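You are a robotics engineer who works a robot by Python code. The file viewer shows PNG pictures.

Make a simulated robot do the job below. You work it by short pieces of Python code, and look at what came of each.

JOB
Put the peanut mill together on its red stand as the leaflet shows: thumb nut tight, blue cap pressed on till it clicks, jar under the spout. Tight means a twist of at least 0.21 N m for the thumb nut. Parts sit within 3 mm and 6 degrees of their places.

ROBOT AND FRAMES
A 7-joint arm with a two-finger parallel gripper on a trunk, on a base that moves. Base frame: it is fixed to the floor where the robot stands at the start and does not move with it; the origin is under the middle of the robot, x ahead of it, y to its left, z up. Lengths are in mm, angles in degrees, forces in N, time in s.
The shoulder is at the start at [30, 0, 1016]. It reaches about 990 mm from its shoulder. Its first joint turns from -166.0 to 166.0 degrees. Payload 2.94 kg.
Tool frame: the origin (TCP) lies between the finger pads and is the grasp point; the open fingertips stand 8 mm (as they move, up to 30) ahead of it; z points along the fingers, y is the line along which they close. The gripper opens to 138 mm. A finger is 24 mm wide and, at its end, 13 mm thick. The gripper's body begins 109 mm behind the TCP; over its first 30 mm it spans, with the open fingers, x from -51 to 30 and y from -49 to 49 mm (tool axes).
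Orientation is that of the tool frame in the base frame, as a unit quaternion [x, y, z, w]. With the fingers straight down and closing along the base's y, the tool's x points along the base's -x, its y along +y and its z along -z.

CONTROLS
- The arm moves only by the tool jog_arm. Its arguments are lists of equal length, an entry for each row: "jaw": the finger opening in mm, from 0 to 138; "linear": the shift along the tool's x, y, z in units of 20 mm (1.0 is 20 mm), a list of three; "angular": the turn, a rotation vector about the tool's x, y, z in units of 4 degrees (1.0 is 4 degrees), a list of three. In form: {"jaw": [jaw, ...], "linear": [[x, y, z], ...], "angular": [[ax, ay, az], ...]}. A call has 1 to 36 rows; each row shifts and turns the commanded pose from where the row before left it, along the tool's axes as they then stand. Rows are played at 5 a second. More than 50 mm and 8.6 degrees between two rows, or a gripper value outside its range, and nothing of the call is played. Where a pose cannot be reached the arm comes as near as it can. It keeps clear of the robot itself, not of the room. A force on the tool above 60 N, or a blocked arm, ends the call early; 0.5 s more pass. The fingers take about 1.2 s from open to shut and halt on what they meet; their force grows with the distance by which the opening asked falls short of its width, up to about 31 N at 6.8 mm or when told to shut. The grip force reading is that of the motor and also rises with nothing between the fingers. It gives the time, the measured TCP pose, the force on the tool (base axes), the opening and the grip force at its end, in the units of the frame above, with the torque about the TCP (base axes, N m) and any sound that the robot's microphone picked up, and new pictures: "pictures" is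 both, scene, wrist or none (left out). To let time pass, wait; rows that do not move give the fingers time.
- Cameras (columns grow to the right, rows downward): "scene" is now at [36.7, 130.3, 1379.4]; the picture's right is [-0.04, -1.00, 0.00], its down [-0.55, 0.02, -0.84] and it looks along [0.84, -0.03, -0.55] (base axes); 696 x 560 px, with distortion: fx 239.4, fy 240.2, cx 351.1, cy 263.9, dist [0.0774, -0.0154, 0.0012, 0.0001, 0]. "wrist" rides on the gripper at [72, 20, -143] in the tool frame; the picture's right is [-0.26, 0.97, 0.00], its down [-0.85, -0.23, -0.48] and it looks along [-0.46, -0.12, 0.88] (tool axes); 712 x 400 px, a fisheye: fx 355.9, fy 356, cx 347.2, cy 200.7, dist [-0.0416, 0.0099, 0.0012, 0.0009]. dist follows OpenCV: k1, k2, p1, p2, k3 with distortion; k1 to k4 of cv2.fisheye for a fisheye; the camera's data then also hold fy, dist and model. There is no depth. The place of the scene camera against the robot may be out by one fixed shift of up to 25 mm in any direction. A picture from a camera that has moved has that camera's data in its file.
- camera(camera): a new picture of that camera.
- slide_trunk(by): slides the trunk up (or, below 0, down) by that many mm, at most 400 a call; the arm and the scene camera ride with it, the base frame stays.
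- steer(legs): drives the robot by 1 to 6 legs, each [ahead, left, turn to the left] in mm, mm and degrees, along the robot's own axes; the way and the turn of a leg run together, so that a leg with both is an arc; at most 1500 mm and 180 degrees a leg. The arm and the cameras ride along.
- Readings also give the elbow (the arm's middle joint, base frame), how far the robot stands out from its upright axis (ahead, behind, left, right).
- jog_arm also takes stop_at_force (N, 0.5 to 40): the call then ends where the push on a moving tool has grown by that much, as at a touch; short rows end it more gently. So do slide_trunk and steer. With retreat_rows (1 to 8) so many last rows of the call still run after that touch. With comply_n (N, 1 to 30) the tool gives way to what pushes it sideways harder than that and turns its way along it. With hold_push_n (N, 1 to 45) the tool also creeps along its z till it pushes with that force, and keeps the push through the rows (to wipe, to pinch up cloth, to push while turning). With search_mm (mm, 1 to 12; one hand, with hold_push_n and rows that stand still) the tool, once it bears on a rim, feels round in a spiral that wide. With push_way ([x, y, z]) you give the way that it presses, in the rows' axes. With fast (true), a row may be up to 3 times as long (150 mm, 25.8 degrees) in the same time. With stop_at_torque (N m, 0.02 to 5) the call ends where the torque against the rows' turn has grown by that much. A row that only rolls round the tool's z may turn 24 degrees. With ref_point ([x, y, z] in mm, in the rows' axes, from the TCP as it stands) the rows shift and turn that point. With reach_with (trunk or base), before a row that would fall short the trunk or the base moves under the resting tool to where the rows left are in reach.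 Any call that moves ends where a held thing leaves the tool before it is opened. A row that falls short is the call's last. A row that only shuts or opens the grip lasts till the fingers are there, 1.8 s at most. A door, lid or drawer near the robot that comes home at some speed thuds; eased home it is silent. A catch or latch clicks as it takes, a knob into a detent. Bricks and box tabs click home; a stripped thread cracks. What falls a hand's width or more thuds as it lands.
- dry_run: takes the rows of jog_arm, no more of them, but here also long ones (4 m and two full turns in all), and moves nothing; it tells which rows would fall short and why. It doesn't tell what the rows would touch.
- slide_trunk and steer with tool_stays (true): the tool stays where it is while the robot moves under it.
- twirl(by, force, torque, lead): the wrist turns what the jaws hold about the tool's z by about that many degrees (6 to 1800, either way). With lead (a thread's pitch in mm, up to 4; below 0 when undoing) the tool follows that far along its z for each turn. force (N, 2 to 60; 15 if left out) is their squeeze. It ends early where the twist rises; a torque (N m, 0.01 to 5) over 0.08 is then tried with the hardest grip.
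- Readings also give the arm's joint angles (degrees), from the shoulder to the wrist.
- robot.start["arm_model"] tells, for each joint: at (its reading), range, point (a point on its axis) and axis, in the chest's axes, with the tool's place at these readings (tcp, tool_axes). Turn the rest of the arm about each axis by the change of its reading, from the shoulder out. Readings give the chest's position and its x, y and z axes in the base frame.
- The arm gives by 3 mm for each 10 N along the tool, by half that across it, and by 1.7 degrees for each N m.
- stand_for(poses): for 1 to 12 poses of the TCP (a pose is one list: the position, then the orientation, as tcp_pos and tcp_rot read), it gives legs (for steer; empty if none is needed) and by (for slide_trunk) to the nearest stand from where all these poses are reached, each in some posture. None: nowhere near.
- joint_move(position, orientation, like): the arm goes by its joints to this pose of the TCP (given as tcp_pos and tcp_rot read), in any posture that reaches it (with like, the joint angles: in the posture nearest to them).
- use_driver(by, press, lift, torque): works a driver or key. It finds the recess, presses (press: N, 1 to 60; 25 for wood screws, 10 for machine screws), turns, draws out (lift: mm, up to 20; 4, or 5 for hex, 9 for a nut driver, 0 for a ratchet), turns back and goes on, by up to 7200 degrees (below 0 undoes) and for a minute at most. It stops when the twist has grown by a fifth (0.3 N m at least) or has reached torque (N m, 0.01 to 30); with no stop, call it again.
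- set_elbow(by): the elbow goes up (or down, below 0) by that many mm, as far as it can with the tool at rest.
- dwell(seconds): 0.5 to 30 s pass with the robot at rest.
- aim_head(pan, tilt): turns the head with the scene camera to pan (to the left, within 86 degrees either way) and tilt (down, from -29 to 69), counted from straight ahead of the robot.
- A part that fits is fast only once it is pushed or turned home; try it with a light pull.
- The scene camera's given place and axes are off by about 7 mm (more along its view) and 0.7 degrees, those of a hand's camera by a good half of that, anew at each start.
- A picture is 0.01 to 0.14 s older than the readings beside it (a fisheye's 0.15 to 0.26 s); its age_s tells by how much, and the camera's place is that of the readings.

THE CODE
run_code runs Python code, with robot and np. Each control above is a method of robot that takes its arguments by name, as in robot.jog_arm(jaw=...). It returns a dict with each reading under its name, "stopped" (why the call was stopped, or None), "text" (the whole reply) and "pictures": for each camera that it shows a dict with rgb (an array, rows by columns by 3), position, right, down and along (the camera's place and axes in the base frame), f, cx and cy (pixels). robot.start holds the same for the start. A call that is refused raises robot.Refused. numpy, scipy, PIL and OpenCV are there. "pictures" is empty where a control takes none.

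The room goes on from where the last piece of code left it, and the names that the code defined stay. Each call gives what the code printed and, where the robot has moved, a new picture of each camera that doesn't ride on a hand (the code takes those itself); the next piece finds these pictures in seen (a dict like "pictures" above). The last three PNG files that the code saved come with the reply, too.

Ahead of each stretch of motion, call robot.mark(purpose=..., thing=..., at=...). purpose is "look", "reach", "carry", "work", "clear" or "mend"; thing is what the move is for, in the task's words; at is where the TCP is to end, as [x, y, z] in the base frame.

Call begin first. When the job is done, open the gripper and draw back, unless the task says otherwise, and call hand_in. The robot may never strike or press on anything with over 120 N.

Request:
begin()

```text
The code runs in /workdir/runs/start0.
clock: 0.0
tcp_pos: [394.1, -180.3, 985.8]
tcp_rot: [0.0, 1.0, -0.001, 0.001]
force: [-0.2, -0.6, -0.3]
moment: [-0.01, -0.01, -0.02]
grip_width: 138.0
grip_force: 0.2
joint angles: [20.9, 6.1, -5.9, 108.1, 0.7, 65.8, -27.0]
elbow: [95.9, -30.1, 1370.8]
trunk travel left (down, up): [-236.0, 218.0]
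robot x, y, heading: [2.1, 0.2, 0.1]
stands out: [444.0, 283.0, 283.0, 283.0]
chest position: [-0.7, 0.4, 1016.0]
chest axes: [[1.0, 0.0, 0.0], [0.0, 1.0, 0.0], [0.0, 0.0, 1.0]]
head pan, tilt: [-2.4, 33.2]
at 0 s; pictures: scene
```

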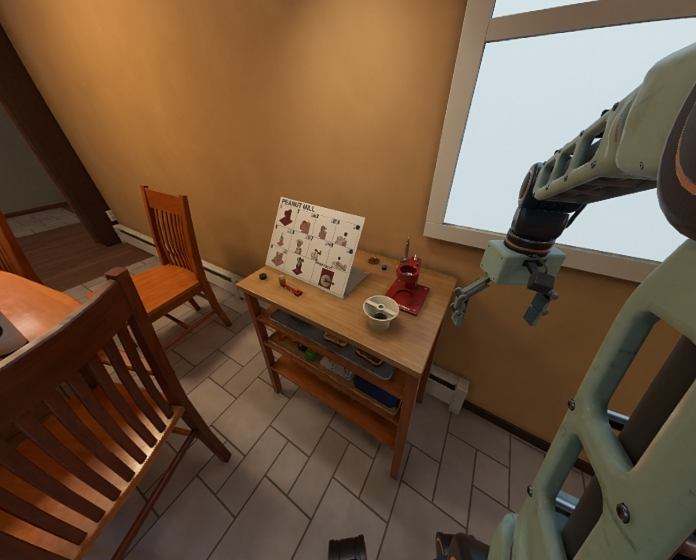

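```python
import cv2, os
from PIL import Image
print(robot.start.keys())
for k,v in robot.start.items():
    if k not in('pictures','text'): print(k,v)
p=robot.start['pictures']['scene']
print({k:v for k,v in p.items() if k!='rgb'})
def crop(p,box,s,name):
    im=Image.fromarray(p['rgb']).crop(box)
    im=im.resize((int(im.width*s),int(im.height*s)),Image.LANCZOS); im.save(name)
crop(p,(225,180,475,360),5,'a.png')
r=robot.camera(camera='wrist')
print(r.keys())
w=r['pictures']['wrist']
print({k:v for k,v in w.items() if k!='rgb'})
crop(w,(0,0,712,400),2,'b.png')
print([m for m in dir(robot) if not m.startswith('_')])
```

```text
dict_keys(['stopped', 'text', 'clock', 'tcp_pos', 'tcp_rot', 'force', 'moment', 'grip_width', 'grip_force', 'joint angles', 'elbow', 'trunk travel left (down, up)', 'robot x, y, heading', 'stands out', 'chest position', 'chest axes', 'head pan, tilt', 'pictures', 'arm_model'])
stopped None
clock 0.0
tcp_pos [394.1, -180.3, 985.8]
tcp_rot [0.0, 1.0, -0.001, 0.001]
force [-0.2, -0.6, -0.3]
moment [-0.01, -0.01, -0.02]
grip_width 138.0
grip_force 0.2
joint angles [20.9, 6.1, -5.9, 108.1, 0.7, 65.8, -27.0]
elbow [95.9, -30.1, 1370.8]
trunk travel left (down, up) [-236.0, 218.0]
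robot x, y, heading [2.1, 0.2, 0.1]
stands out [444.0, 283.0, 283.0, 283.0]
chest position [-0.7, 0.4, 1016.0]
chest axes [[1.0, 0.0, 0.0], [0.0, 1.0, 0.0], [0.0, 0.0, 1.0]]
head pan, tilt [-2.4, 33.2]
arm_model {'at': [20.88, 6.12, -5.87, 108.12, 0.68, 65.79, -26.99], 'range': [[-164.0, 164.0], [-84.0, 118.0], [-147.0, 147.0], [2.0, 147.0], [-164.0, 164.0], [-115.0, 115.0], [-172.0, 172.0]], 'point': [[30.0, 0.0, -140.0], [30.0, 0.0, 0.0], [40.8, -4.1, 107.4], [96.2, -29.0, 354.3], [199.9, -81.4, 339.6], [393.3, -179.9, 242.0], [393.3, -179.9, 172.0]], 'axis': [[0.0, 0.0, -1.0], [0.3564, 0.9344, 0.0], [0.0996, -0.038, 0.9943], [0.4495, 0.8932, -0.0109], [0.8127, -0.414, -0.4101], [0.4539, 0.8911, 0.0], [0.0, 0.0, -1.0]], 'slides': [False, False, False, False, False, False, False], 'tcp': [393.3, -179.9, -30.0], 'tool_axes': [[-1.0, 0.0, 0.0], [0.0, 1.0, 0.0], [0.0, 0.0, -1.0]]}
{'position': array([  36.7,  130.3, 1379.4]), 'right': array([-0.041 , -0.9992,  0.    ]), 'down': array([-0.547 ,  0.0225, -0.8368]), 'along': array([ 0.8361, -0.0343, -0.5475]), 'f': 239.4, 'cx': 351.1, 'cy': 263.9, 'fy': 240.2, 'dist': array([ 0.0774, -0.0154,  0.0012,  0.0001,  0.    ]), 'model': 'radial', 'age_s': 0.021}
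dict_keys(['stopped', 'text', 'taken', 'pictures'])
{'position': array([ 319.3, -160.4, 1128.5]), 'right': array([2.616e-01, 9.652e-01, 5.000e-04]), 'down': array([ 0.8493, -0.2304,  0.475 ]), 'along': array([ 0.4587, -0.1238, -0.88  ]), 'f': 355.9, 'cx': 347.2, 'cy': 200.7, 'fy': 356.0, 'dist': array([-0.0416,  0.0099,  0.0012,  0.0009]), 'model': 'fisheye', 'age_s': 0.247}
['Refused', 'start']
at 0 s; pictures: a.png, b.png
```

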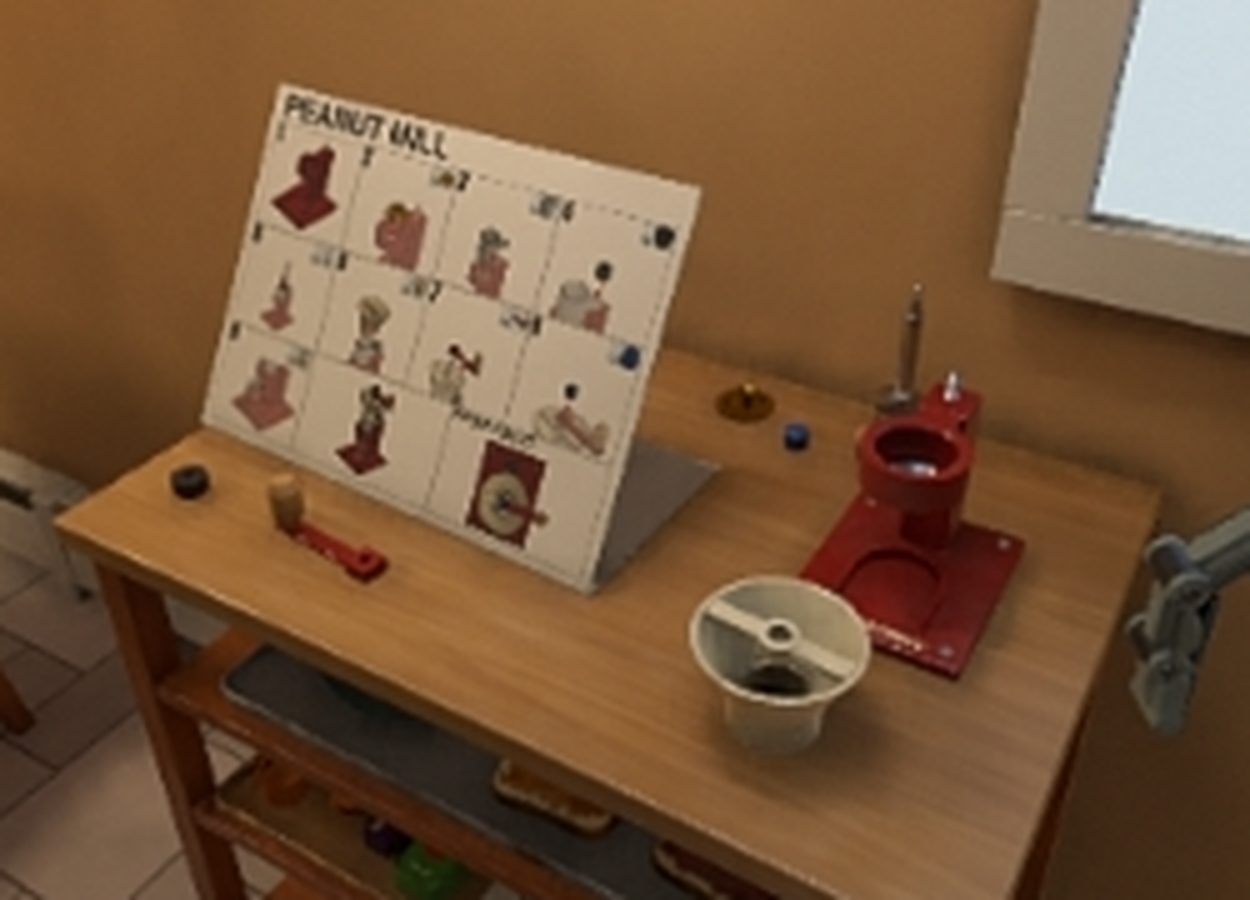

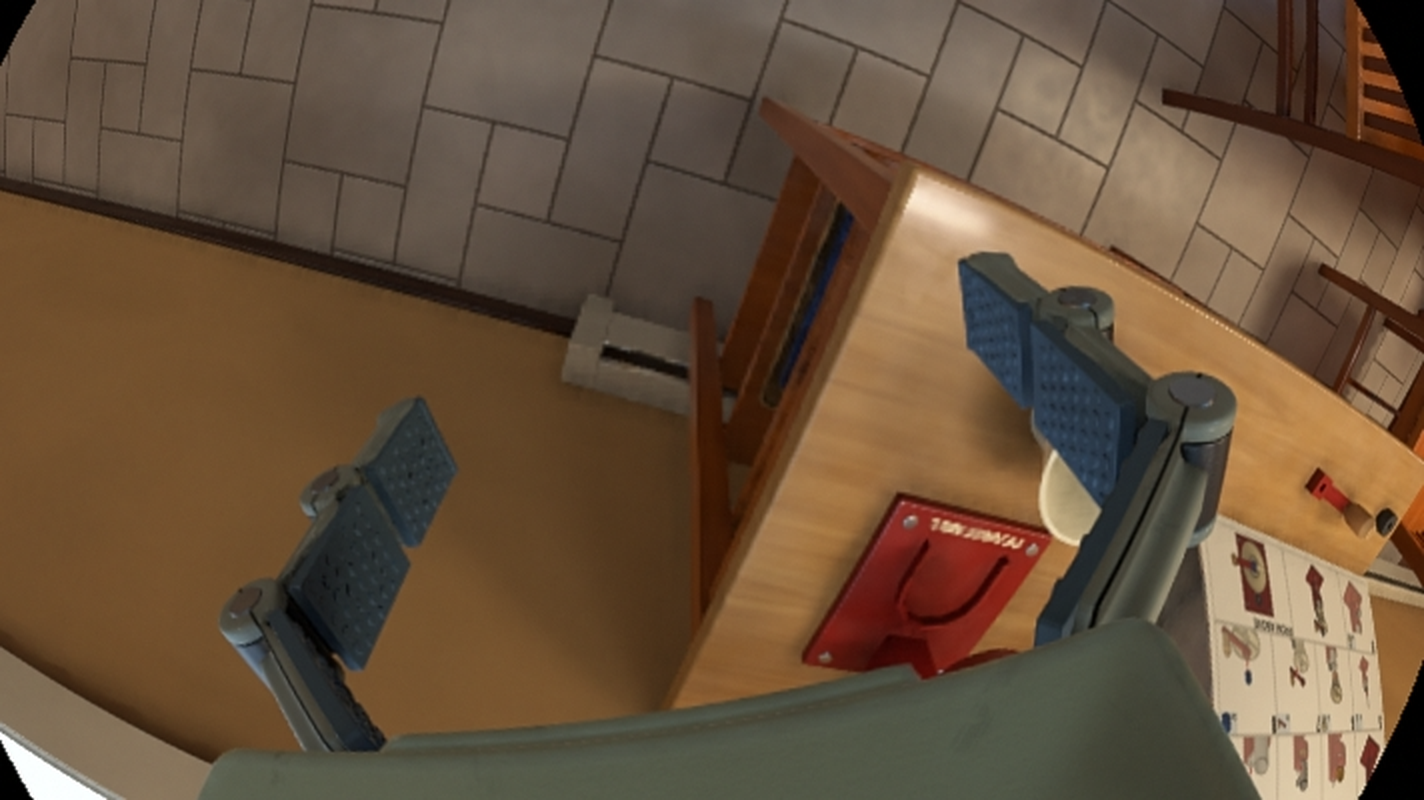

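```python
from scipy.spatial.transform import Rotation as Rot
np.set_printoptions(precision=2,suppress=True,linewidth=150)
def KD(p):
    return np.array([[p['f'],0,p['cx']],[0,p['fy'],p['cy']],[0,0,1.]]),np.array(p['dist'],float)
def camR(p):
    M=np.array([p['right'],p['down'],p['along']],float).T
    u,s,vt=np.linalg.svd(M); return u@vt
def ray(p,uv):
    K,D=KD(p); a=np.array(uv,float).reshape(-1,1,2)
    n=(cv2.fisheye.undistortPoints(a,K,D) if p['model']=='fisheye' else cv2.undistortPointsIter(a,K,D,None,None,(3,100,1e-9))).reshape(-1,2)
    d=np.c_[n,np.ones(len(n))]@camR(p).T
    d/=np.linalg.norm(d,axis=1)[:,None]
    return d[0] if np.ndim(uv)==1 else d
def proj(p,X):
    K,D=KD(p); Y=(np.array(X,float).reshape(-1,3)-p['position'])@camR(p)
    if p['model']=='fisheye':
        r=np.hypot(Y[:,0],Y[:,1])+1e-12; t=np.arctan2(r,Y[:,2]); td=t*(1+D[0]*t**2+D[1]*t**4+D[2]*t**6+D[3]*t**8)
        uv=np.c_[K[0,0]*td*Y[:,0]/r+K[0,2],K[1,1]*td*Y[:,1]/r+K[1,2]]
    else: uv=cv2.projectPoints(Y,np.zeros(3),np.zeros(3),K,D)[0].reshape(-1,2)
    return uv[0] if np.ndim(X)==1 else uv
def onz(p,uv,z):
    d=ray(p,uv); o=np.array(p['position'],float)
    t=(z-o[2])/d[...,2]; return o+d*(t[...,None] if d.ndim>1 else t)
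def tri(*obs):
    A=np.zeros((3,3));b=np.zeros(3);L=[]
    for p,uv in obs:
        d=ray(p,uv);M=np.eye(3)-np.outer(d,d);A+=M;b+=M@p['position'];L.append((M,p['position']))
    X=np.linalg.solve(A,b); return X,[round(float(np.linalg.norm(M@(X-o))),1) for M,o in L]
S0=p;W0=w
def a2s(x,y): return (225+(x+.5)/5-.5,180+(y+.5)/5-.5)
def b2w(x,y): return ((x+.5)/2-.5,(y+.5)/2-.5)
print('stand front right',tri((S0,a2s(958,672)),(W0,b2w(898,495))))
print('stand back right',tri((S0,a2s(1024,540)),(W0,b2w(804,661))))
print('screw fr',tri((S0,a2s(946,651)),(W0,b2w(910,522))))
print('screw br',tri((S0,a2s(1004,544)),(W0,b2w(825,657))))
print('crank hub',tri((S0,a2s(367,558)),(W0,b2w(1319,483))))
print('nut',tri((S0,a2s(189,476)),(W0,b2w(1388,522))))
print('table front right',tri((S0,(419.5,374)),(W0,b2w(915,167))))
crop(S0,(225,180,475,490),4,'a.png')
```

```text
stand front right (array([ 586.21, -105.81,  809.89]), [9.9, 9.9])
stand back right (array([ 712.06, -185.85,  813.1 ]), [10.8, 10.8])
screw fr (array([ 605.2 , -101.75,  811.95]), [8.4, 8.4])
screw br (array([ 712.13, -171.18,  811.58]), [9.4, 9.4])
crank hub (array([729.05, 298.75, 794.19]), [13.7, 13.7])
nut (array([831.57, 454.27, 800.54]), [13.4, 13.4])
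table front right (array([402.1 , -66.04, 789.32]), [5.2, 5.2])
at 0 s; pictures: a.png
```

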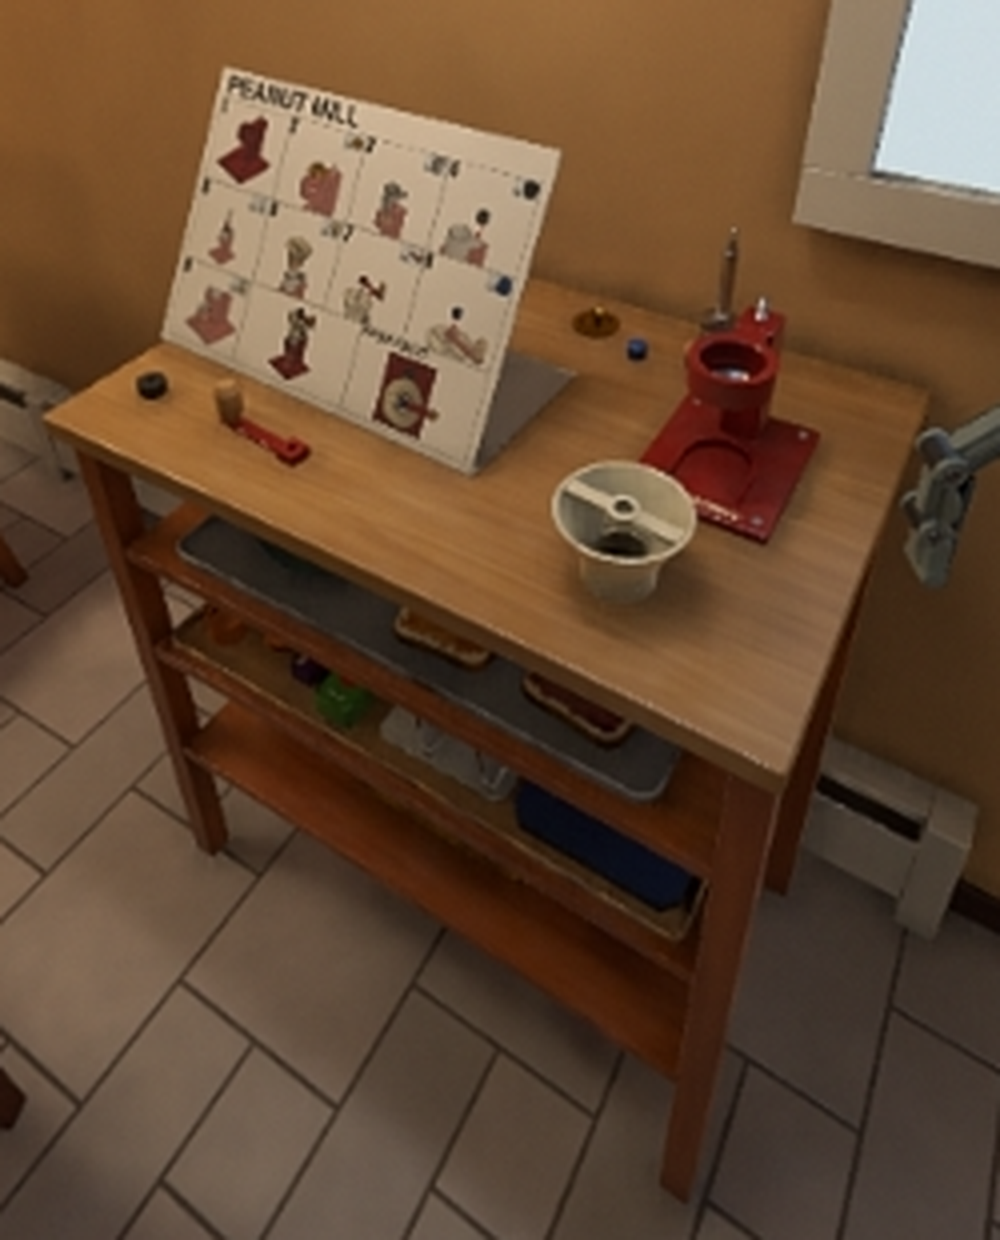

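```python
def a4(x,y): return (225+(x+.5)/4-.5,180+(y+.5)/4-.5)
for n,uv in dict(FR=(783,775),FL=(46,410),BR=(930,388),leafL=(163,338),leafR=(472,474),hopper=(622,572),nut=(151,388),crank=(291,455),disc=(596,324),cap=(637,353),shaft=(716,350),standFR=(766,540),standBR=(819,434)).items():
    print(n,onz(S0,a4(*uv),790))
for n,uv in dict(legFR=(680,1200),legFL=(212,853),legBR=(780,893)).items(): print(n,onz(S0,a4(*uv),0))
for n,uv in dict(chair1=(226,461),chair2=(230,325),wall=(600,485),wall2=(480,420)).items(): print(n,onz(S0,uv,0))
print(onz(S0,(118,270),1000),onz(S0,(118,270),900),onz(S0,(0,360),950))
def ortho(p,z,xr,yr,s):
    xs=np.arange(xr[1],xr[0],-s);ys=np.arange(yr[1],yr[0],-s)
    X,Y=np.meshgrid(xs,ys,indexing='ij');P=np.c_[X.ravel(),Y.ravel(),np.full(X.size,z)]
    uv=proj(p,P).reshape(*X.shape,2).astype('f4')
    c=(P-p['position'])@camR(p); bad=(c[:,2]/np.linalg.norm(c,axis=1)<0.4).reshape(X.shape); uv[bad]=-5
    return cv2.remap(p['rgb'],uv[...,0],uv[...,1],cv2.INTER_CUBIC)
Image.fromarray(ortho(S0,0,(-300,1700),(-800,1400),2.5)).save('a.png')
print(tri((S0,(226,461)),(W0,b2w(1165,97))))
```

```text
FR [408.44 -66.44 790.  ]
FL [824.4  554.93 790.  ]
BR [ 824.33 -337.69  790.  ]
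leafL [950.95 474.57 790.  ]
leafR [708.63 134.01 790.  ]
hopper [584.93  13.14 790.  ]
nut [856.73 462.65 790.  ]
crank [743.11 304.07 790.  ]
disc [959.93 -11.04 790.  ]
cap [899.3  -48.75 790.  ]
shaft [ 901.7 -136.   790. ]
standFR [ 616.5 -113.2  790. ]
standBR [ 754.24 -202.05  790.  ]
legFR [433.08 -75.05   0.  ]
legFL [824.99 516.99   0.  ]
legBR [ 738.31 -275.7     0.  ]
chair1 [534.59 680.7    0.  ]
chair2 [1352.62  980.41    0.  ]
wall [ 404.9  -936.92    0.  ]
wall2 [ 651.19 -561.15    0.  ]
[ 613.25  725.18 1000.  ] [765.21 881.97 900.  ] [385.45 793.04 950.  ]
(array([526.61, 674.74,   5.34]), [6.4, 6.4])
at 0 s; pictures: a.png
```

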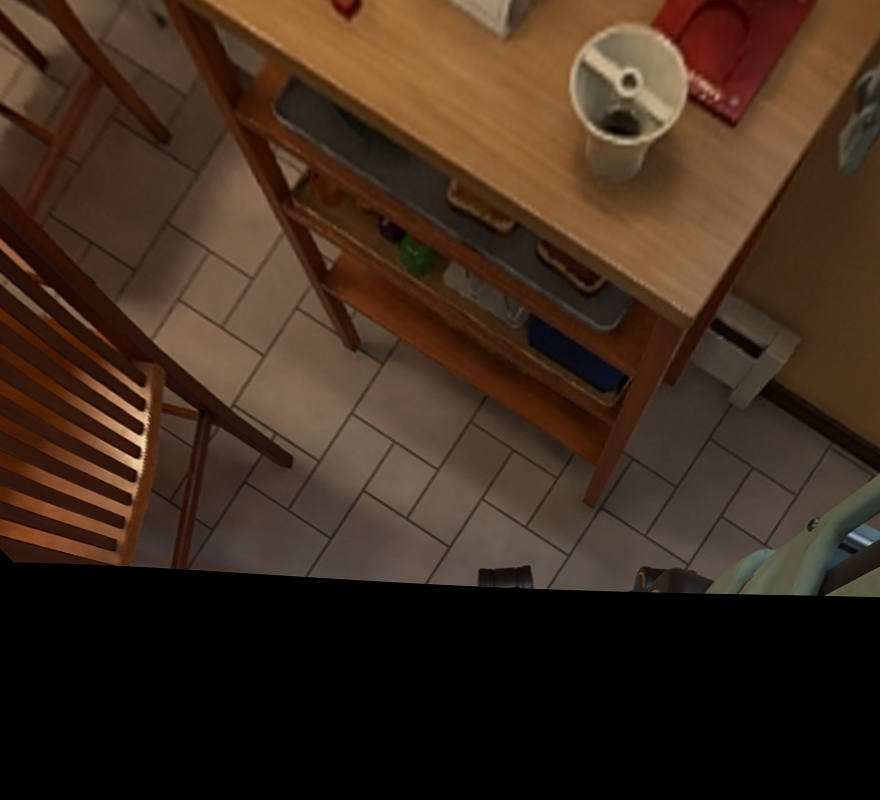

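```python
TH=-33.5
ev=np.array([np.cos(np.radians(TH)),np.sin(np.radians(TH)),0]);eu=np.array([-ev[1],ev[0],0]);ez=np.array([0,0,1.])
def T(v,u,z): return v*ev+u*eu+z*ez
def toT(X): X=np.array(X,float); return np.stack([X@ev,X@eu,X@ez],-1)
def Rd(yaw,pitch=0,roll=0):
    # fingers down, yaw about z (base); pitch>0 leans the fingers ahead
    return Rot.from_euler('z',yaw,degrees=True)*Rot.from_euler('y',-pitch,degrees=True)*Rot.from_euler('x',roll,degrees=True)*Rot.from_quat([0,1,0,0])
def pose(P,R): return [float(x) for x in list(P)+list(R.as_quat())]
for n,P in dict(disc=(960,-11,805),shaft=(902,-136,900),nut=(857,463,800)).items():
    print(n,toT(P),robot.stand_for(poses=[pose(P,Rd(TH))])['text'])
print(robot.stand_for(poses=[pose(P,Rd(TH)) for P in [(960,-11,805),(902,-136,900),(857,463,800),(690,-90,1080),(585,13,860)]])['text'])
for z in (1000,1050): print(onz(S0,(122,268),z),onz(S0,(0,362),z-20))
print(onz(S0,(185,407),450),onz(S0,(105,520),450))
crop(S0,(360,225,450,325),12,'a.png')
crop(S0,(260,190,375,305),10,'b.png')
```

```text
disc [806.6  520.69 805.  ] legs: None
by: None
shaft [827.23 384.44 900.  ] legs: [[300.0, -375.0, 0.0]]
by: 100.0
nut [459.09 859.1  800.  ] legs: [[300.0, 300.0, 0.0]]
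by: 0.0
legs: None
by: None
[ 622.5   722.13 1000.  ] [356.76 742.2  980.  ]
[ 545.3   644.14 1050.  ] [ 316.69  665.6  1030.  ]
[540.55 711.1  450.  ] [269.89 763.32 450.  ]
at 0 s; pictures: scene, a.png, b.png
```

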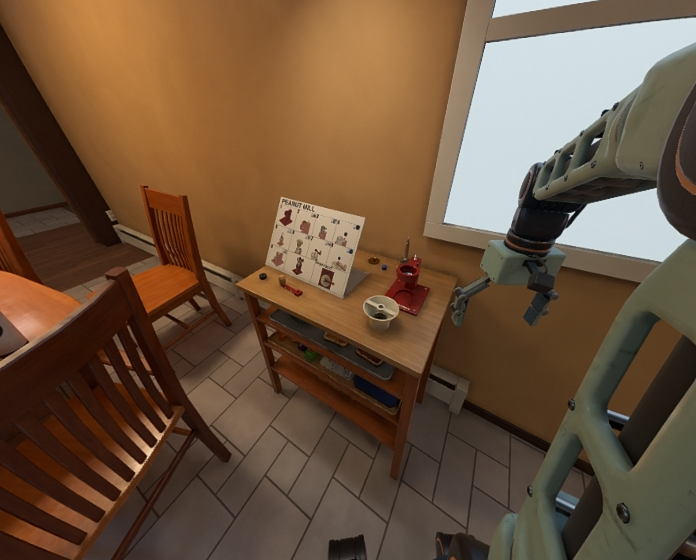

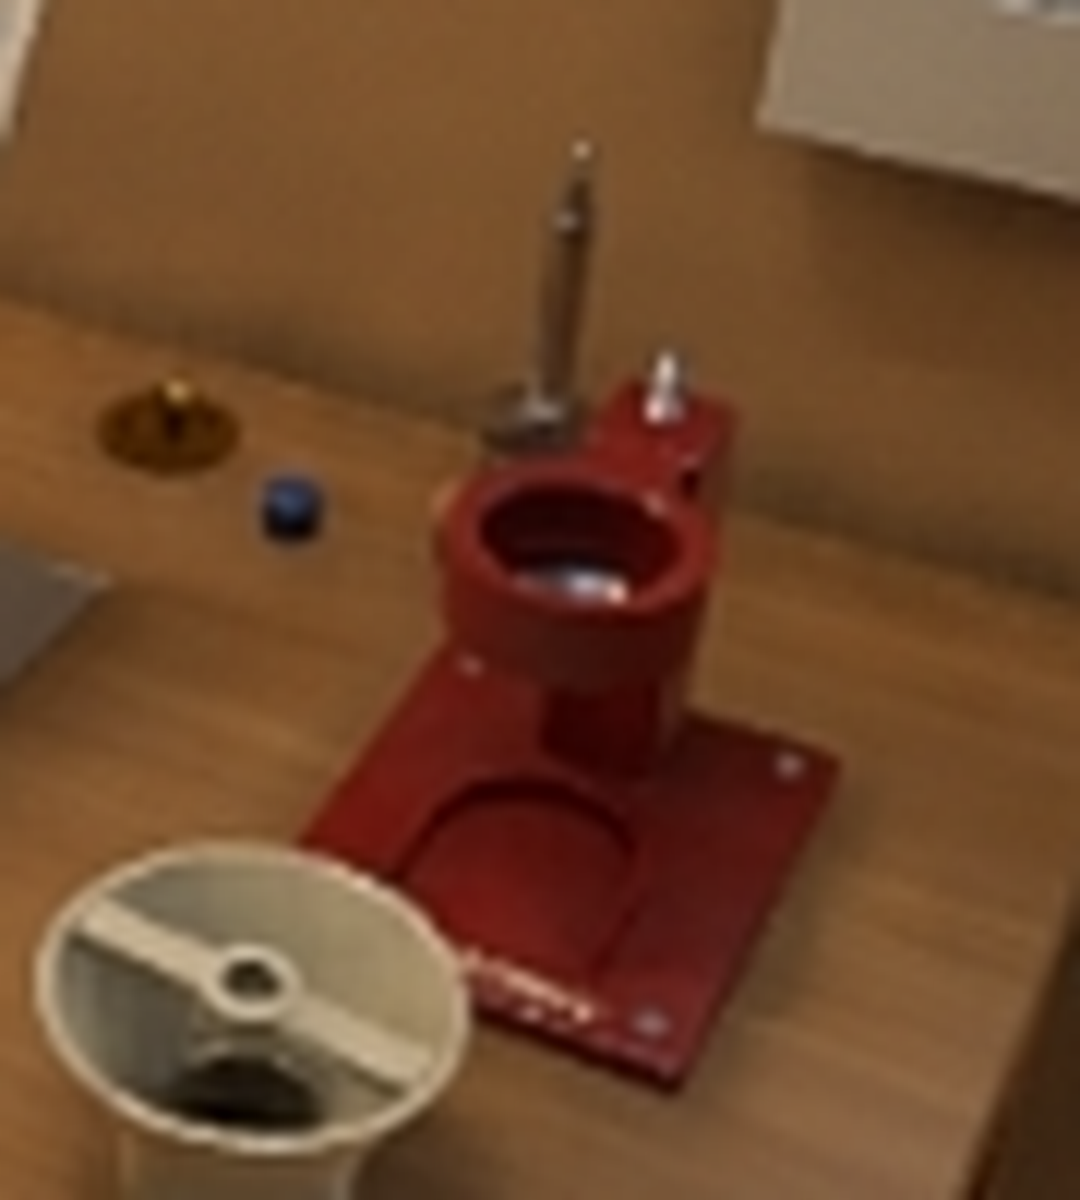

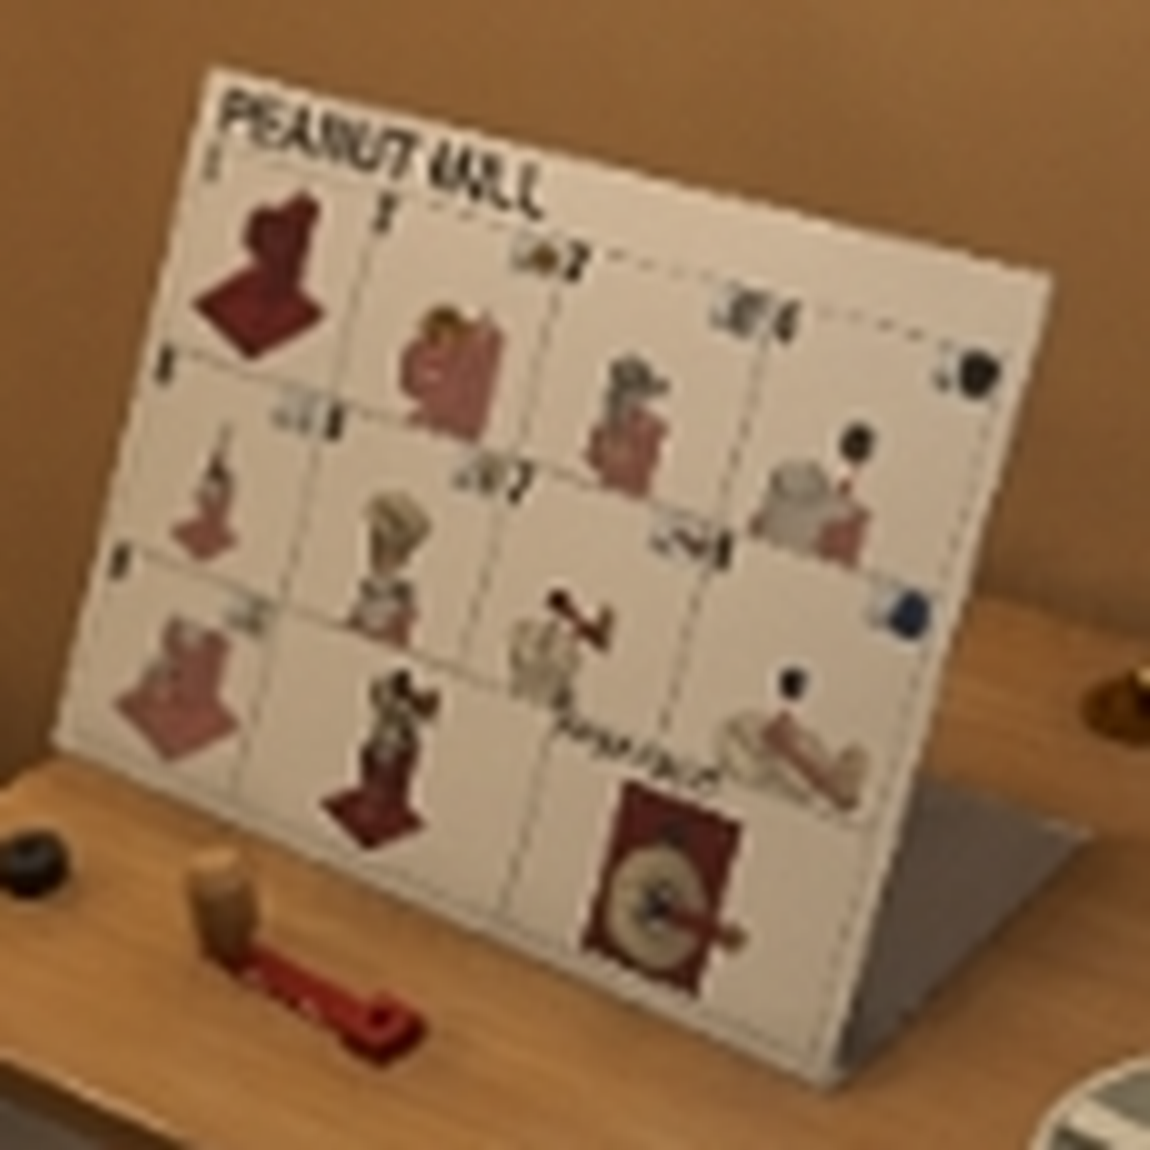

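```python
from scipy.optimize import least_squares
AM=robot.start['arm_model']
def fk(q,links=False):
    R=np.eye(3);t=np.zeros(3);pts=[]
    for i in range(7):
        a=np.array(AM['axis'][i]);a/=np.linalg.norm(a);c=np.array(AM['point'][i])
        pts.append(R@c+t)
        Ri=Rot.from_rotvec(a*np.radians(q[i]-AM['at'][i])).as_matrix()
        t=t+R@(c-Ri@c);R=R@Ri
    P=R@np.array(AM['tcp'])+t;Rt=R@np.array(AM['tool_axes']).T
    return (P,Rt,np.array(pts)) if links else (P,Rt)
for e in (2,10,20,30,40,60,147):
    P,Rt,pts=fk([0,0,0,e,0,0,0],True);print(e,np.linalg.norm(pts[5]-pts[1]))
print('legFR wrist',toT(onz(W0,b2w(764,101),0)),'scene',toT(onz(S0,a4(685,1204),0)))
print('legBR wrist',toT(onz(W0,b2w(697,298),0)),'scene',toT(onz(S0,a4(786,895),0)))
pairs=[(a2s(958,672),b2w(898,495),None),(a2s(1024,540),b2w(804,661),None),(a2s(946,651),b2w(910,522),None),(a2s(1004,544),b2w(825,657),None),(a2s(367,558),b2w(1319,483),None),(a2s(189,476),b2w(1388,522),None),(a4(783,775),b2w(915,167),None),(a4(685,1204),b2w(764,100),0),((226,461),b2w(1165,97),0),(a4(786,895),b2w(697,298),0)]
def shifted(p,x):
    q=dict(p);R=Rot.from_rotvec(np.radians(x[3:6]));q['position']=p['position']+x[:3]
    for k in('right','down','along'):q[k]=R.apply(p[k])
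    return q
def res(x):
    s=shifted(S0,x[:6]);w=shifted(W0,x[6:]);o=[]
    for a,b,z in pairs:
        X,_=tri((s,a),(w,b))
        if z is not None:X[2]=z
        o+=list(proj(s,X)-a)+list(proj(w,X)-b)
    return np.r_[o,x[:3]/15,x[3:6]/.5,x[6:9]/2.5,x[9:]/.3]
so=least_squares(res,np.zeros(12));print(so.x,so.cost)
s=shifted(S0,so.x[:6]);w_=shifted(W0,so.x[6:])
for a,b,z in pairs: X,e=tri((s,a),(w_,b));print(toT(X),e)
```

```text
2 711.0342626364619
10 713.2087150108854
20 711.0418340333557
30 703.4645651429545
40 690.5346110582145
60 649.0505428139044
147 267.3871713573185
legFR wrist [393.54 169.34   0.  ] scene [402.43 170.66   0.  ]
legBR wrist [743.24 175.57   0.  ] scene [769.67 169.89   0.  ]
[  2.6   -2.64 -26.88   0.4    0.27   0.26  -0.07   0.07   0.93   0.19   0.07  -0.09] 9.785496206192096
[558.25 246.27 776.88] [0.8, 0.8]
[717.94 249.79 777.02] [0.9, 0.9]
[570.98 259.91 781.04] [1.4, 1.4]
[706.41 261.56 778.21] [2.5, 2.5]
[437.09 649.76 785.32] [1.5, 1.5]
[435.95 831.14 793.74] [0.4, 0.4]
[370.26 171.62 767.49] [1.0, 1.0]
[389.76 174.4  -14.65] [1.6, 1.6]
[ 58.78 857.34  -4.8 ] [1.3, 1.3]
[735.64 175.71  13.18] [0.0, 0.0]
at 0 s; pictures: none, as the robot has not moved
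```

```python
SX=so.x[:6].copy()
def leg_to(cur,P,h):
    d=Rot.from_euler('z',-cur[2],degrees=True).apply([P[0]-cur[0],P[1]-cur[1],0]);th=np.radians(h-cur[2])
    v=Rot.from_euler('z',-th/2).apply(d)/np.sinc(th/2/np.pi)
    return [float(v[0]),float(v[1]),float(np.degrees(th))]
def show(r):
    global last
    last=r
    R=Rot.from_quat(r['tcp_rot']);e=(Rot.from_euler('z',-TH,degrees=True)*R*Rot.from_quat([0,1,0,0]).inv()).as_euler('ZYX',degrees=True)
    print('stop:',r['stopped'],'| vuz',toT(r['tcp_pos']),'ypr',e*[1,-1,1],'F',toT(r['force']),'M',toT(r['moment']),'w',r['grip_width'],r['grip_force'],'q',r['joint angles'])
    for k in r:
        if k not in robot.start and k!='taken': print('  ',k,r[k])
L=leg_to(robot.start['robot x, y, heading'],T(78,420,0),TH);print(L)
robot.mark(purpose='reach',thing='peanut mill parts and leaflet on the table',at=[float(x) for x in T(78+392,420-180,986)])
r=robot.steer(legs=[L]);print(r['text']);show(r)
print(toT(list(r['robot x, y, heading'][:2])+[0]))
S1=r['pictures']['scene'];W1=robot.camera(camera='wrist')['pictures']['wrist']
crop(S1,(150,200,600,500),3,'a.png');crop(W1,(0,0,712,400),2,'b.png')
```

```text
[196.91992095757007, 384.21658632090566, -33.6]
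clock: 4.0
tcp_pos: [516.0, -72.8, 985.4]
tcp_rot: [0.302, 0.953, 0.0, 0.0]
force: [-0.1, 0.0, 0.6]
moment: [-0.01, -0.01, -0.03]
grip_width: 138.0
grip_force: 0.0
joint angles: [20.9, 6.1, -5.9, 108.1, 0.7, 65.8, -27.0]
elbow: [359.4, 219.7, 1371.7]
trunk travel left (down, up): [-236.0, 218.0]
robot x, y, heading: [294.9, 299.5, -35.1]
stands out: [444.0, 283.0, 283.0, 283.0]
chest position: [297.9, 300.8, 1016.2]
chest axes: [[0.817, -0.5766, 0.0001], [0.5766, 0.817, 0.0001], [-0.0001, 0.0, 1.0]]
head pan, tilt: [-2.4, 33.2]
stop: None | vuz [470.47 224.09 985.4 ] ypr [-1.67 -0.    0.  ] F [-0.08 -0.06  0.6 ] M [-0.   -0.01 -0.03] w 138.0 0.0 q [20.9, 6.1, -5.9, 108.1, 0.7, 65.8, -27.0]
[ 80.61 412.52   0.  ]
at 4 s; pictures: scene, a.png, b.png
```

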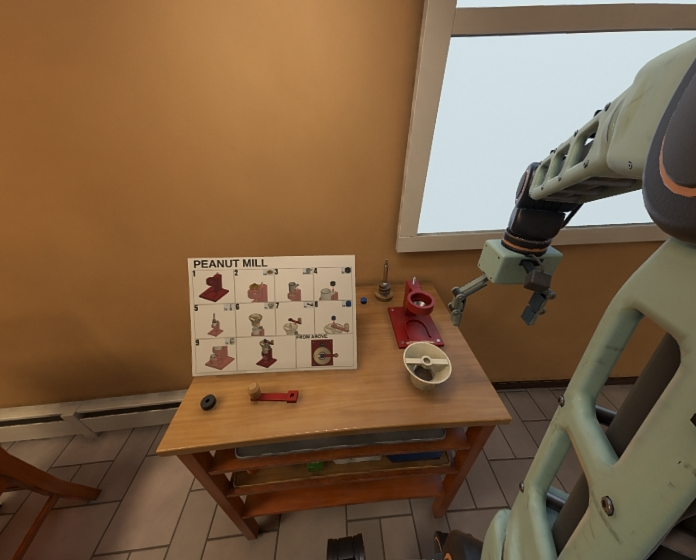

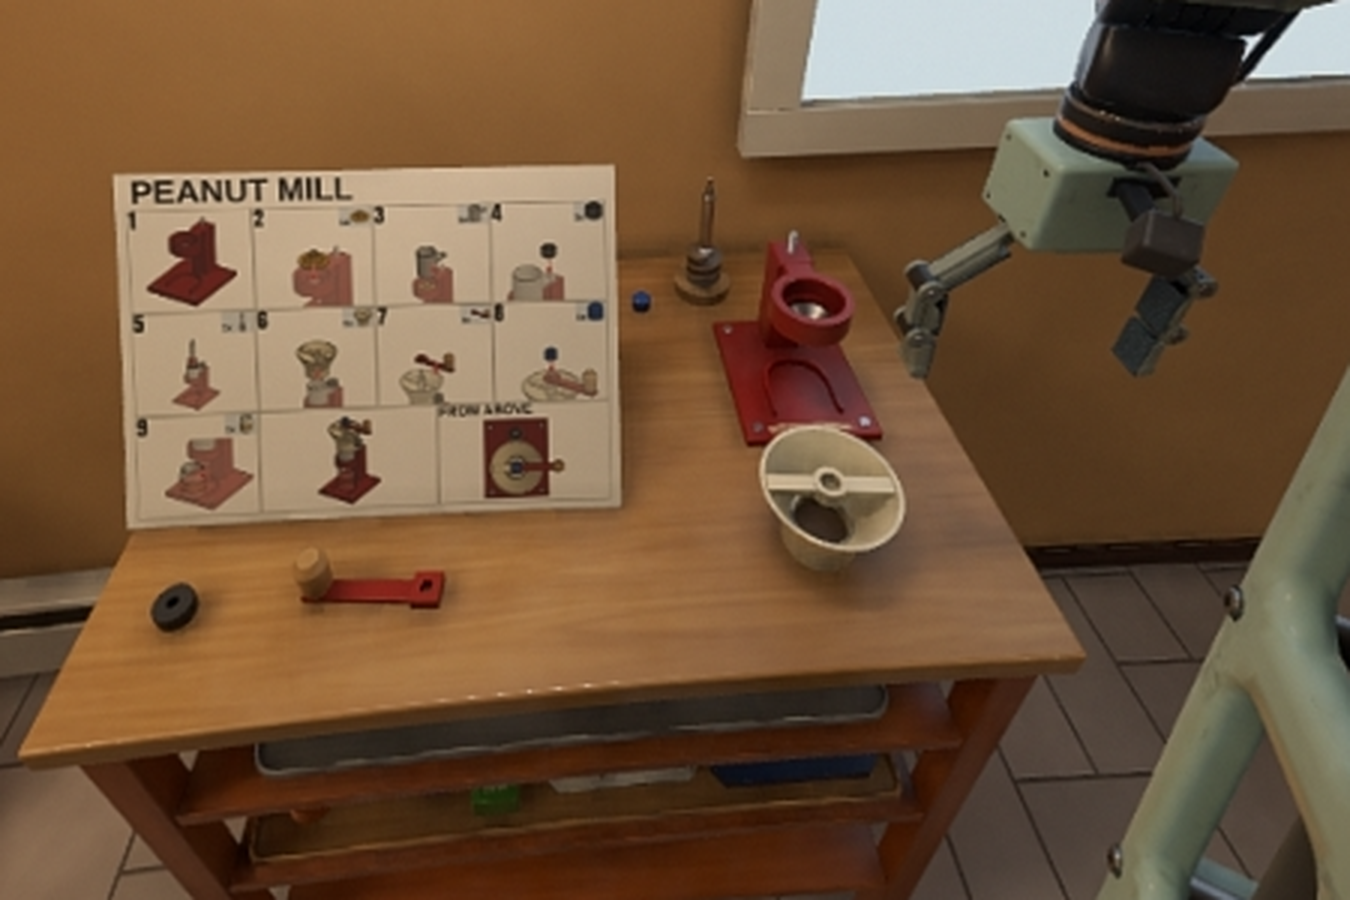

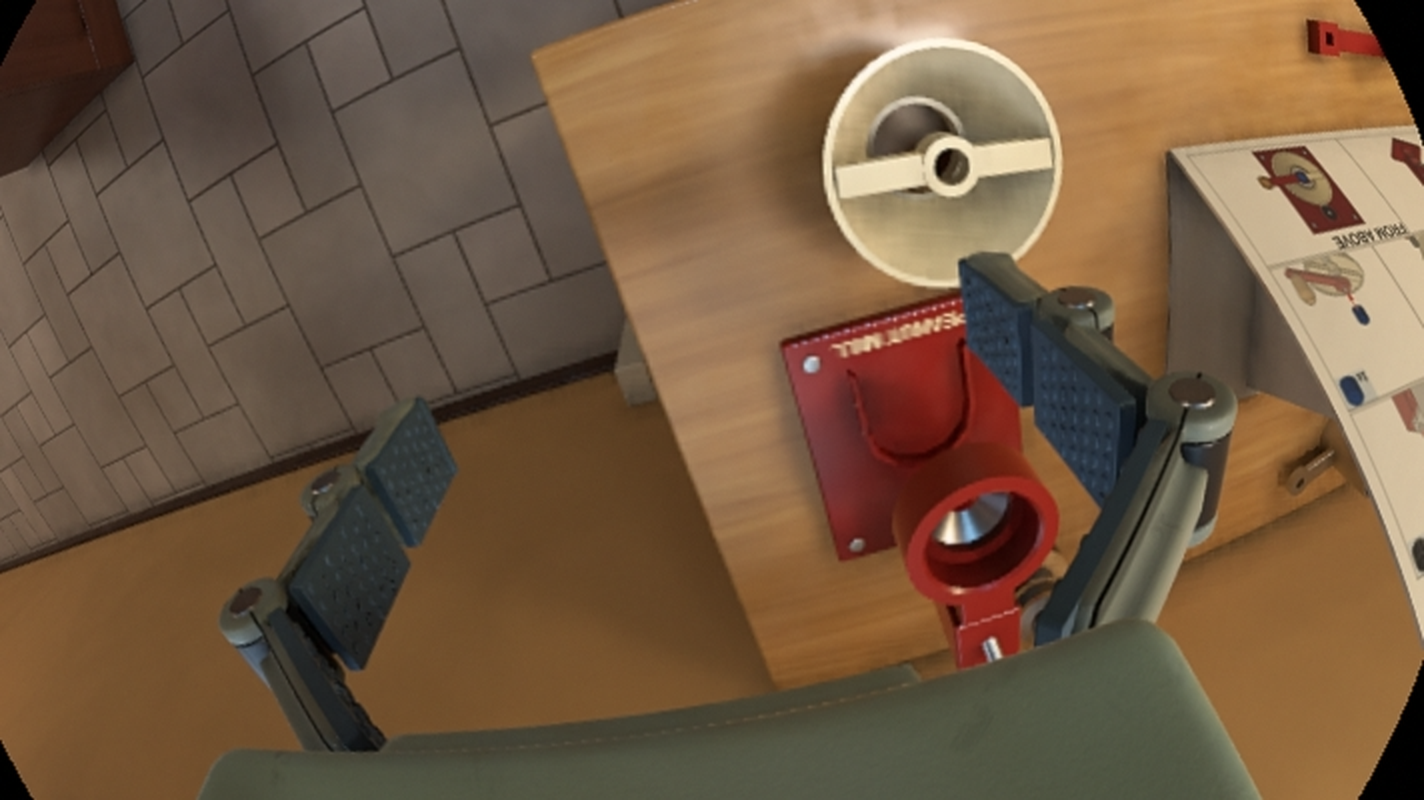

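```python
def avg(cam,n=6):
    ps=[robot.camera(camera=cam)['pictures'][cam] for _ in range(n)]
    q=dict(ps[-1]);q['rgb']=np.mean([x['rgb'].astype(float) for x in ps[(1 if n>1 else 0):]],0).round().astype('u1');return q
crop(S1,(183,250,363,382),8,'a.png')
crop(W1,(560,50,712,330),5,'b.png')
Image.open('b.png').rotate(180).save('b.png')
crop(S1,(200,420,480,540),5,'c.png')
```

```text
at 4 s; pictures: a.png, b.png, c.png
```

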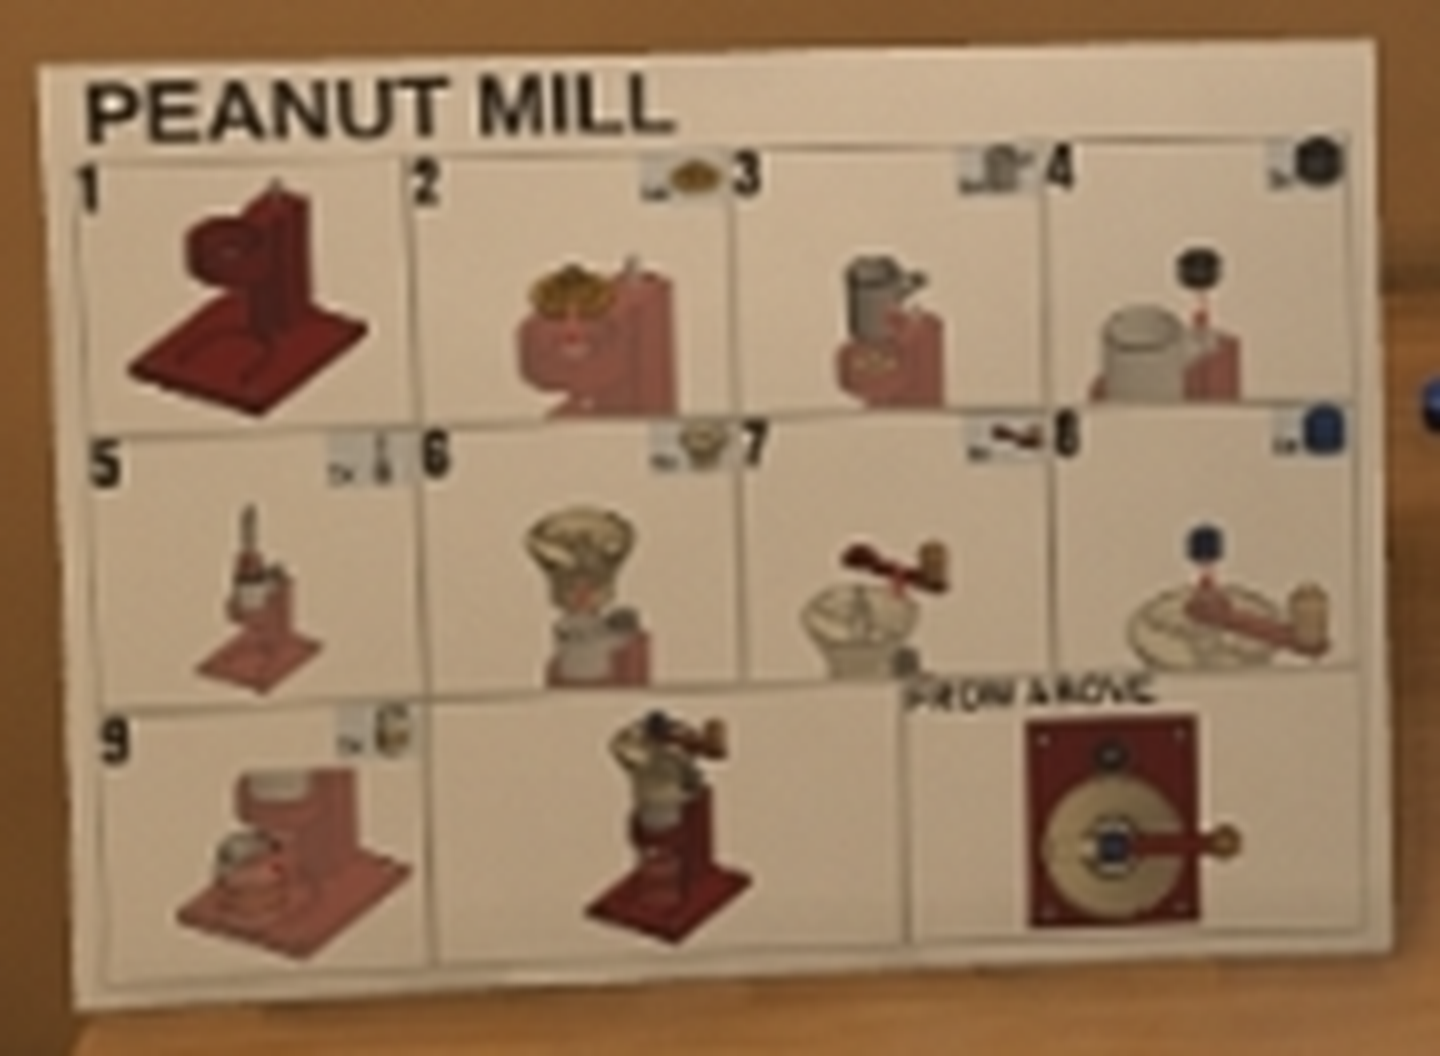

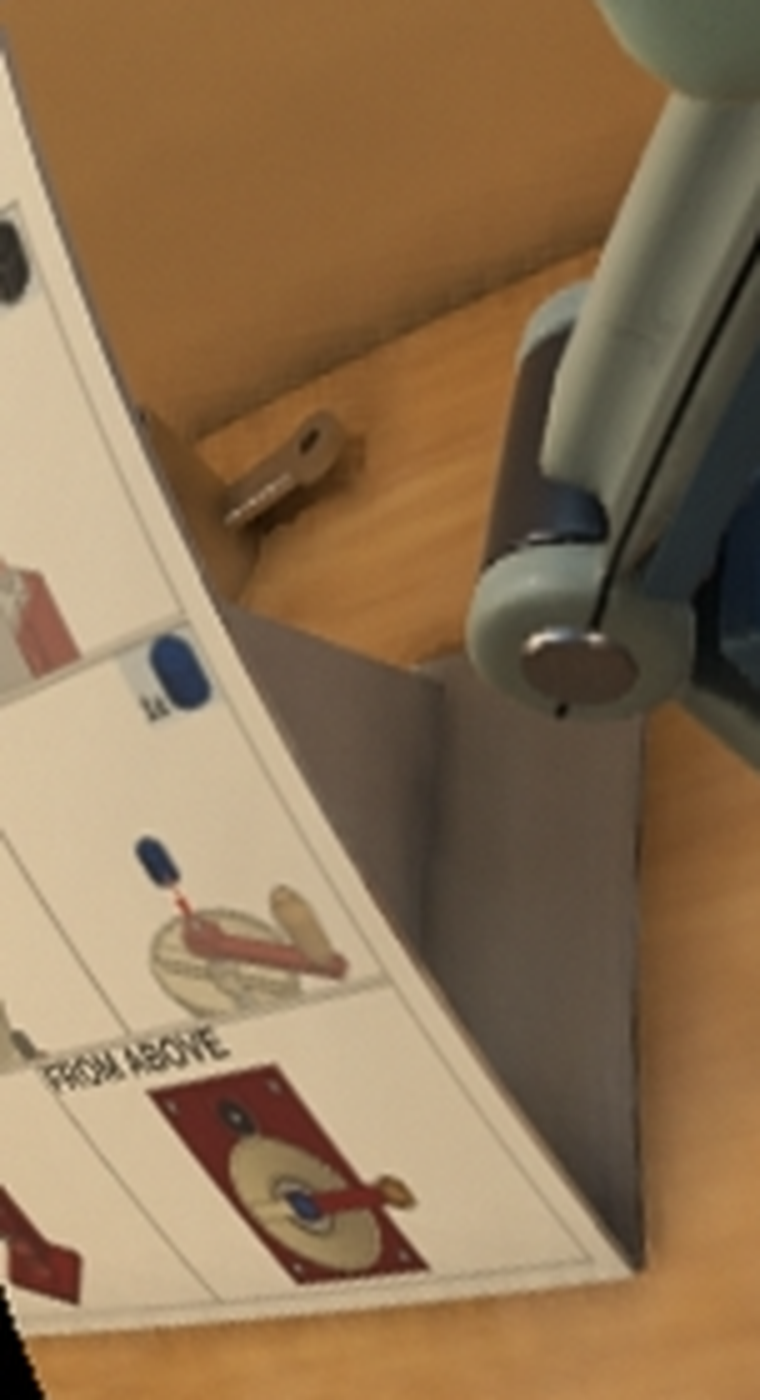

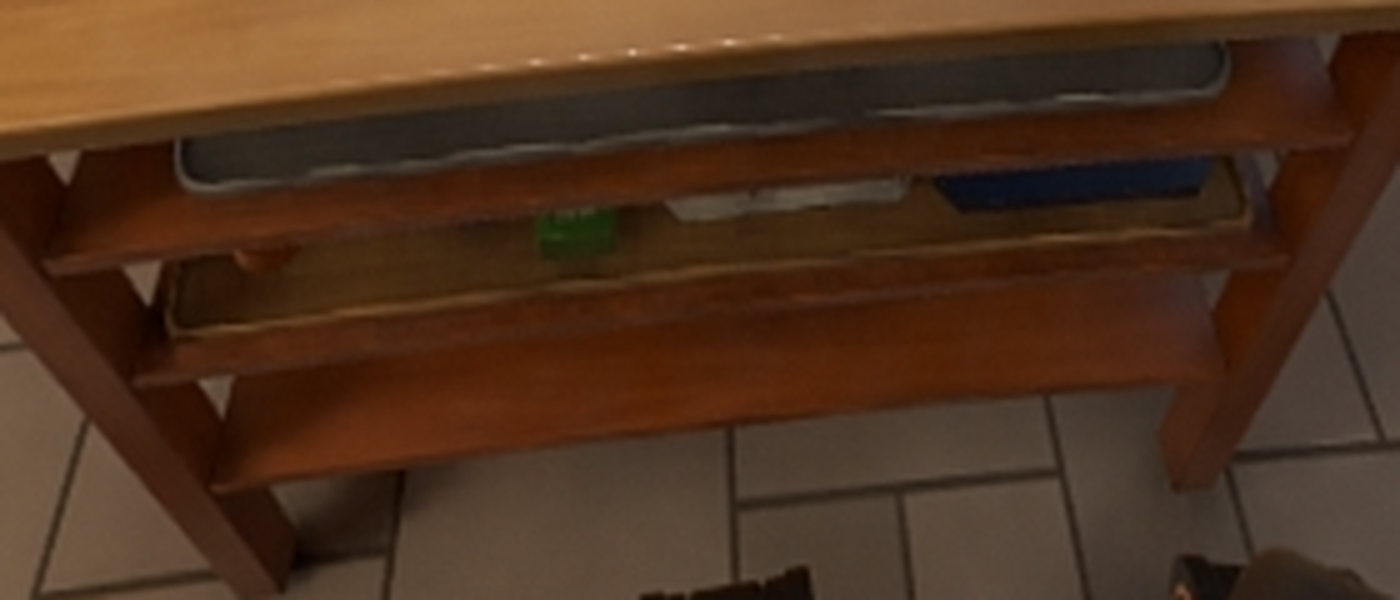

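```python
from PIL import ImageDraw
def zoom(p,box,s,name=None,pts=None,lines=None,gam=1.0,step=10):
    box=[int(round(b)) for b in box]
    a=(255*(p['rgb']/255.)**gam).astype('u1')
    im=Image.fromarray(a).crop(box); im=im.resize((int(im.width*s),int(im.height*s)),Image.BICUBIC)
    d=ImageDraw.Draw(im)
    f=lambda x,y:((x-box[0]+.5)*s-.5,(y-box[1]+.5)*s-.5)
    for x in range((box[0]//step+1)*step,box[2],step):
        X=f(x,0)[0];d.line([(X,0),(X,8)],fill=(0,255,255));d.text((X-9,9),str(x),fill=(0,255,255))
        for y in range((box[1]//step+1)*step,box[3],step):
            Y=f(x,y)[1];d.rectangle([X-.6,Y-.6,X+.6,Y+.6],fill=(0,255,255))
    for y in range((box[1]//step+1)*step,box[3],step):
        Y=f(0,y)[1];d.line([(0,Y),(8,Y)],fill=(0,255,255));d.text((10,Y-5),str(y),fill=(0,255,255))
    if pts is not None:
        for uv in np.array(pts).reshape(-1,2):
            X,Y=f(*uv);d.ellipse([X-1.5,Y-1.5,X+1.5,Y+1.5],fill=(0,255,0))
    if lines is not None:
        for l in lines: d.line([f(*uv) for uv in l],fill=(0,255,0))
    if name: im.save(name)
    return im
zoom(W1,(380,140,550,345),7,'a.png',gam=.8)
zoom(W0,(390,230,550,345),8,'b.png',gam=.8)
zoom(S1,(350,250,460,395),9,'c.png',gam=.8)
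```

```text
at 4 s; pictures: a.png, b.png, c.png
```

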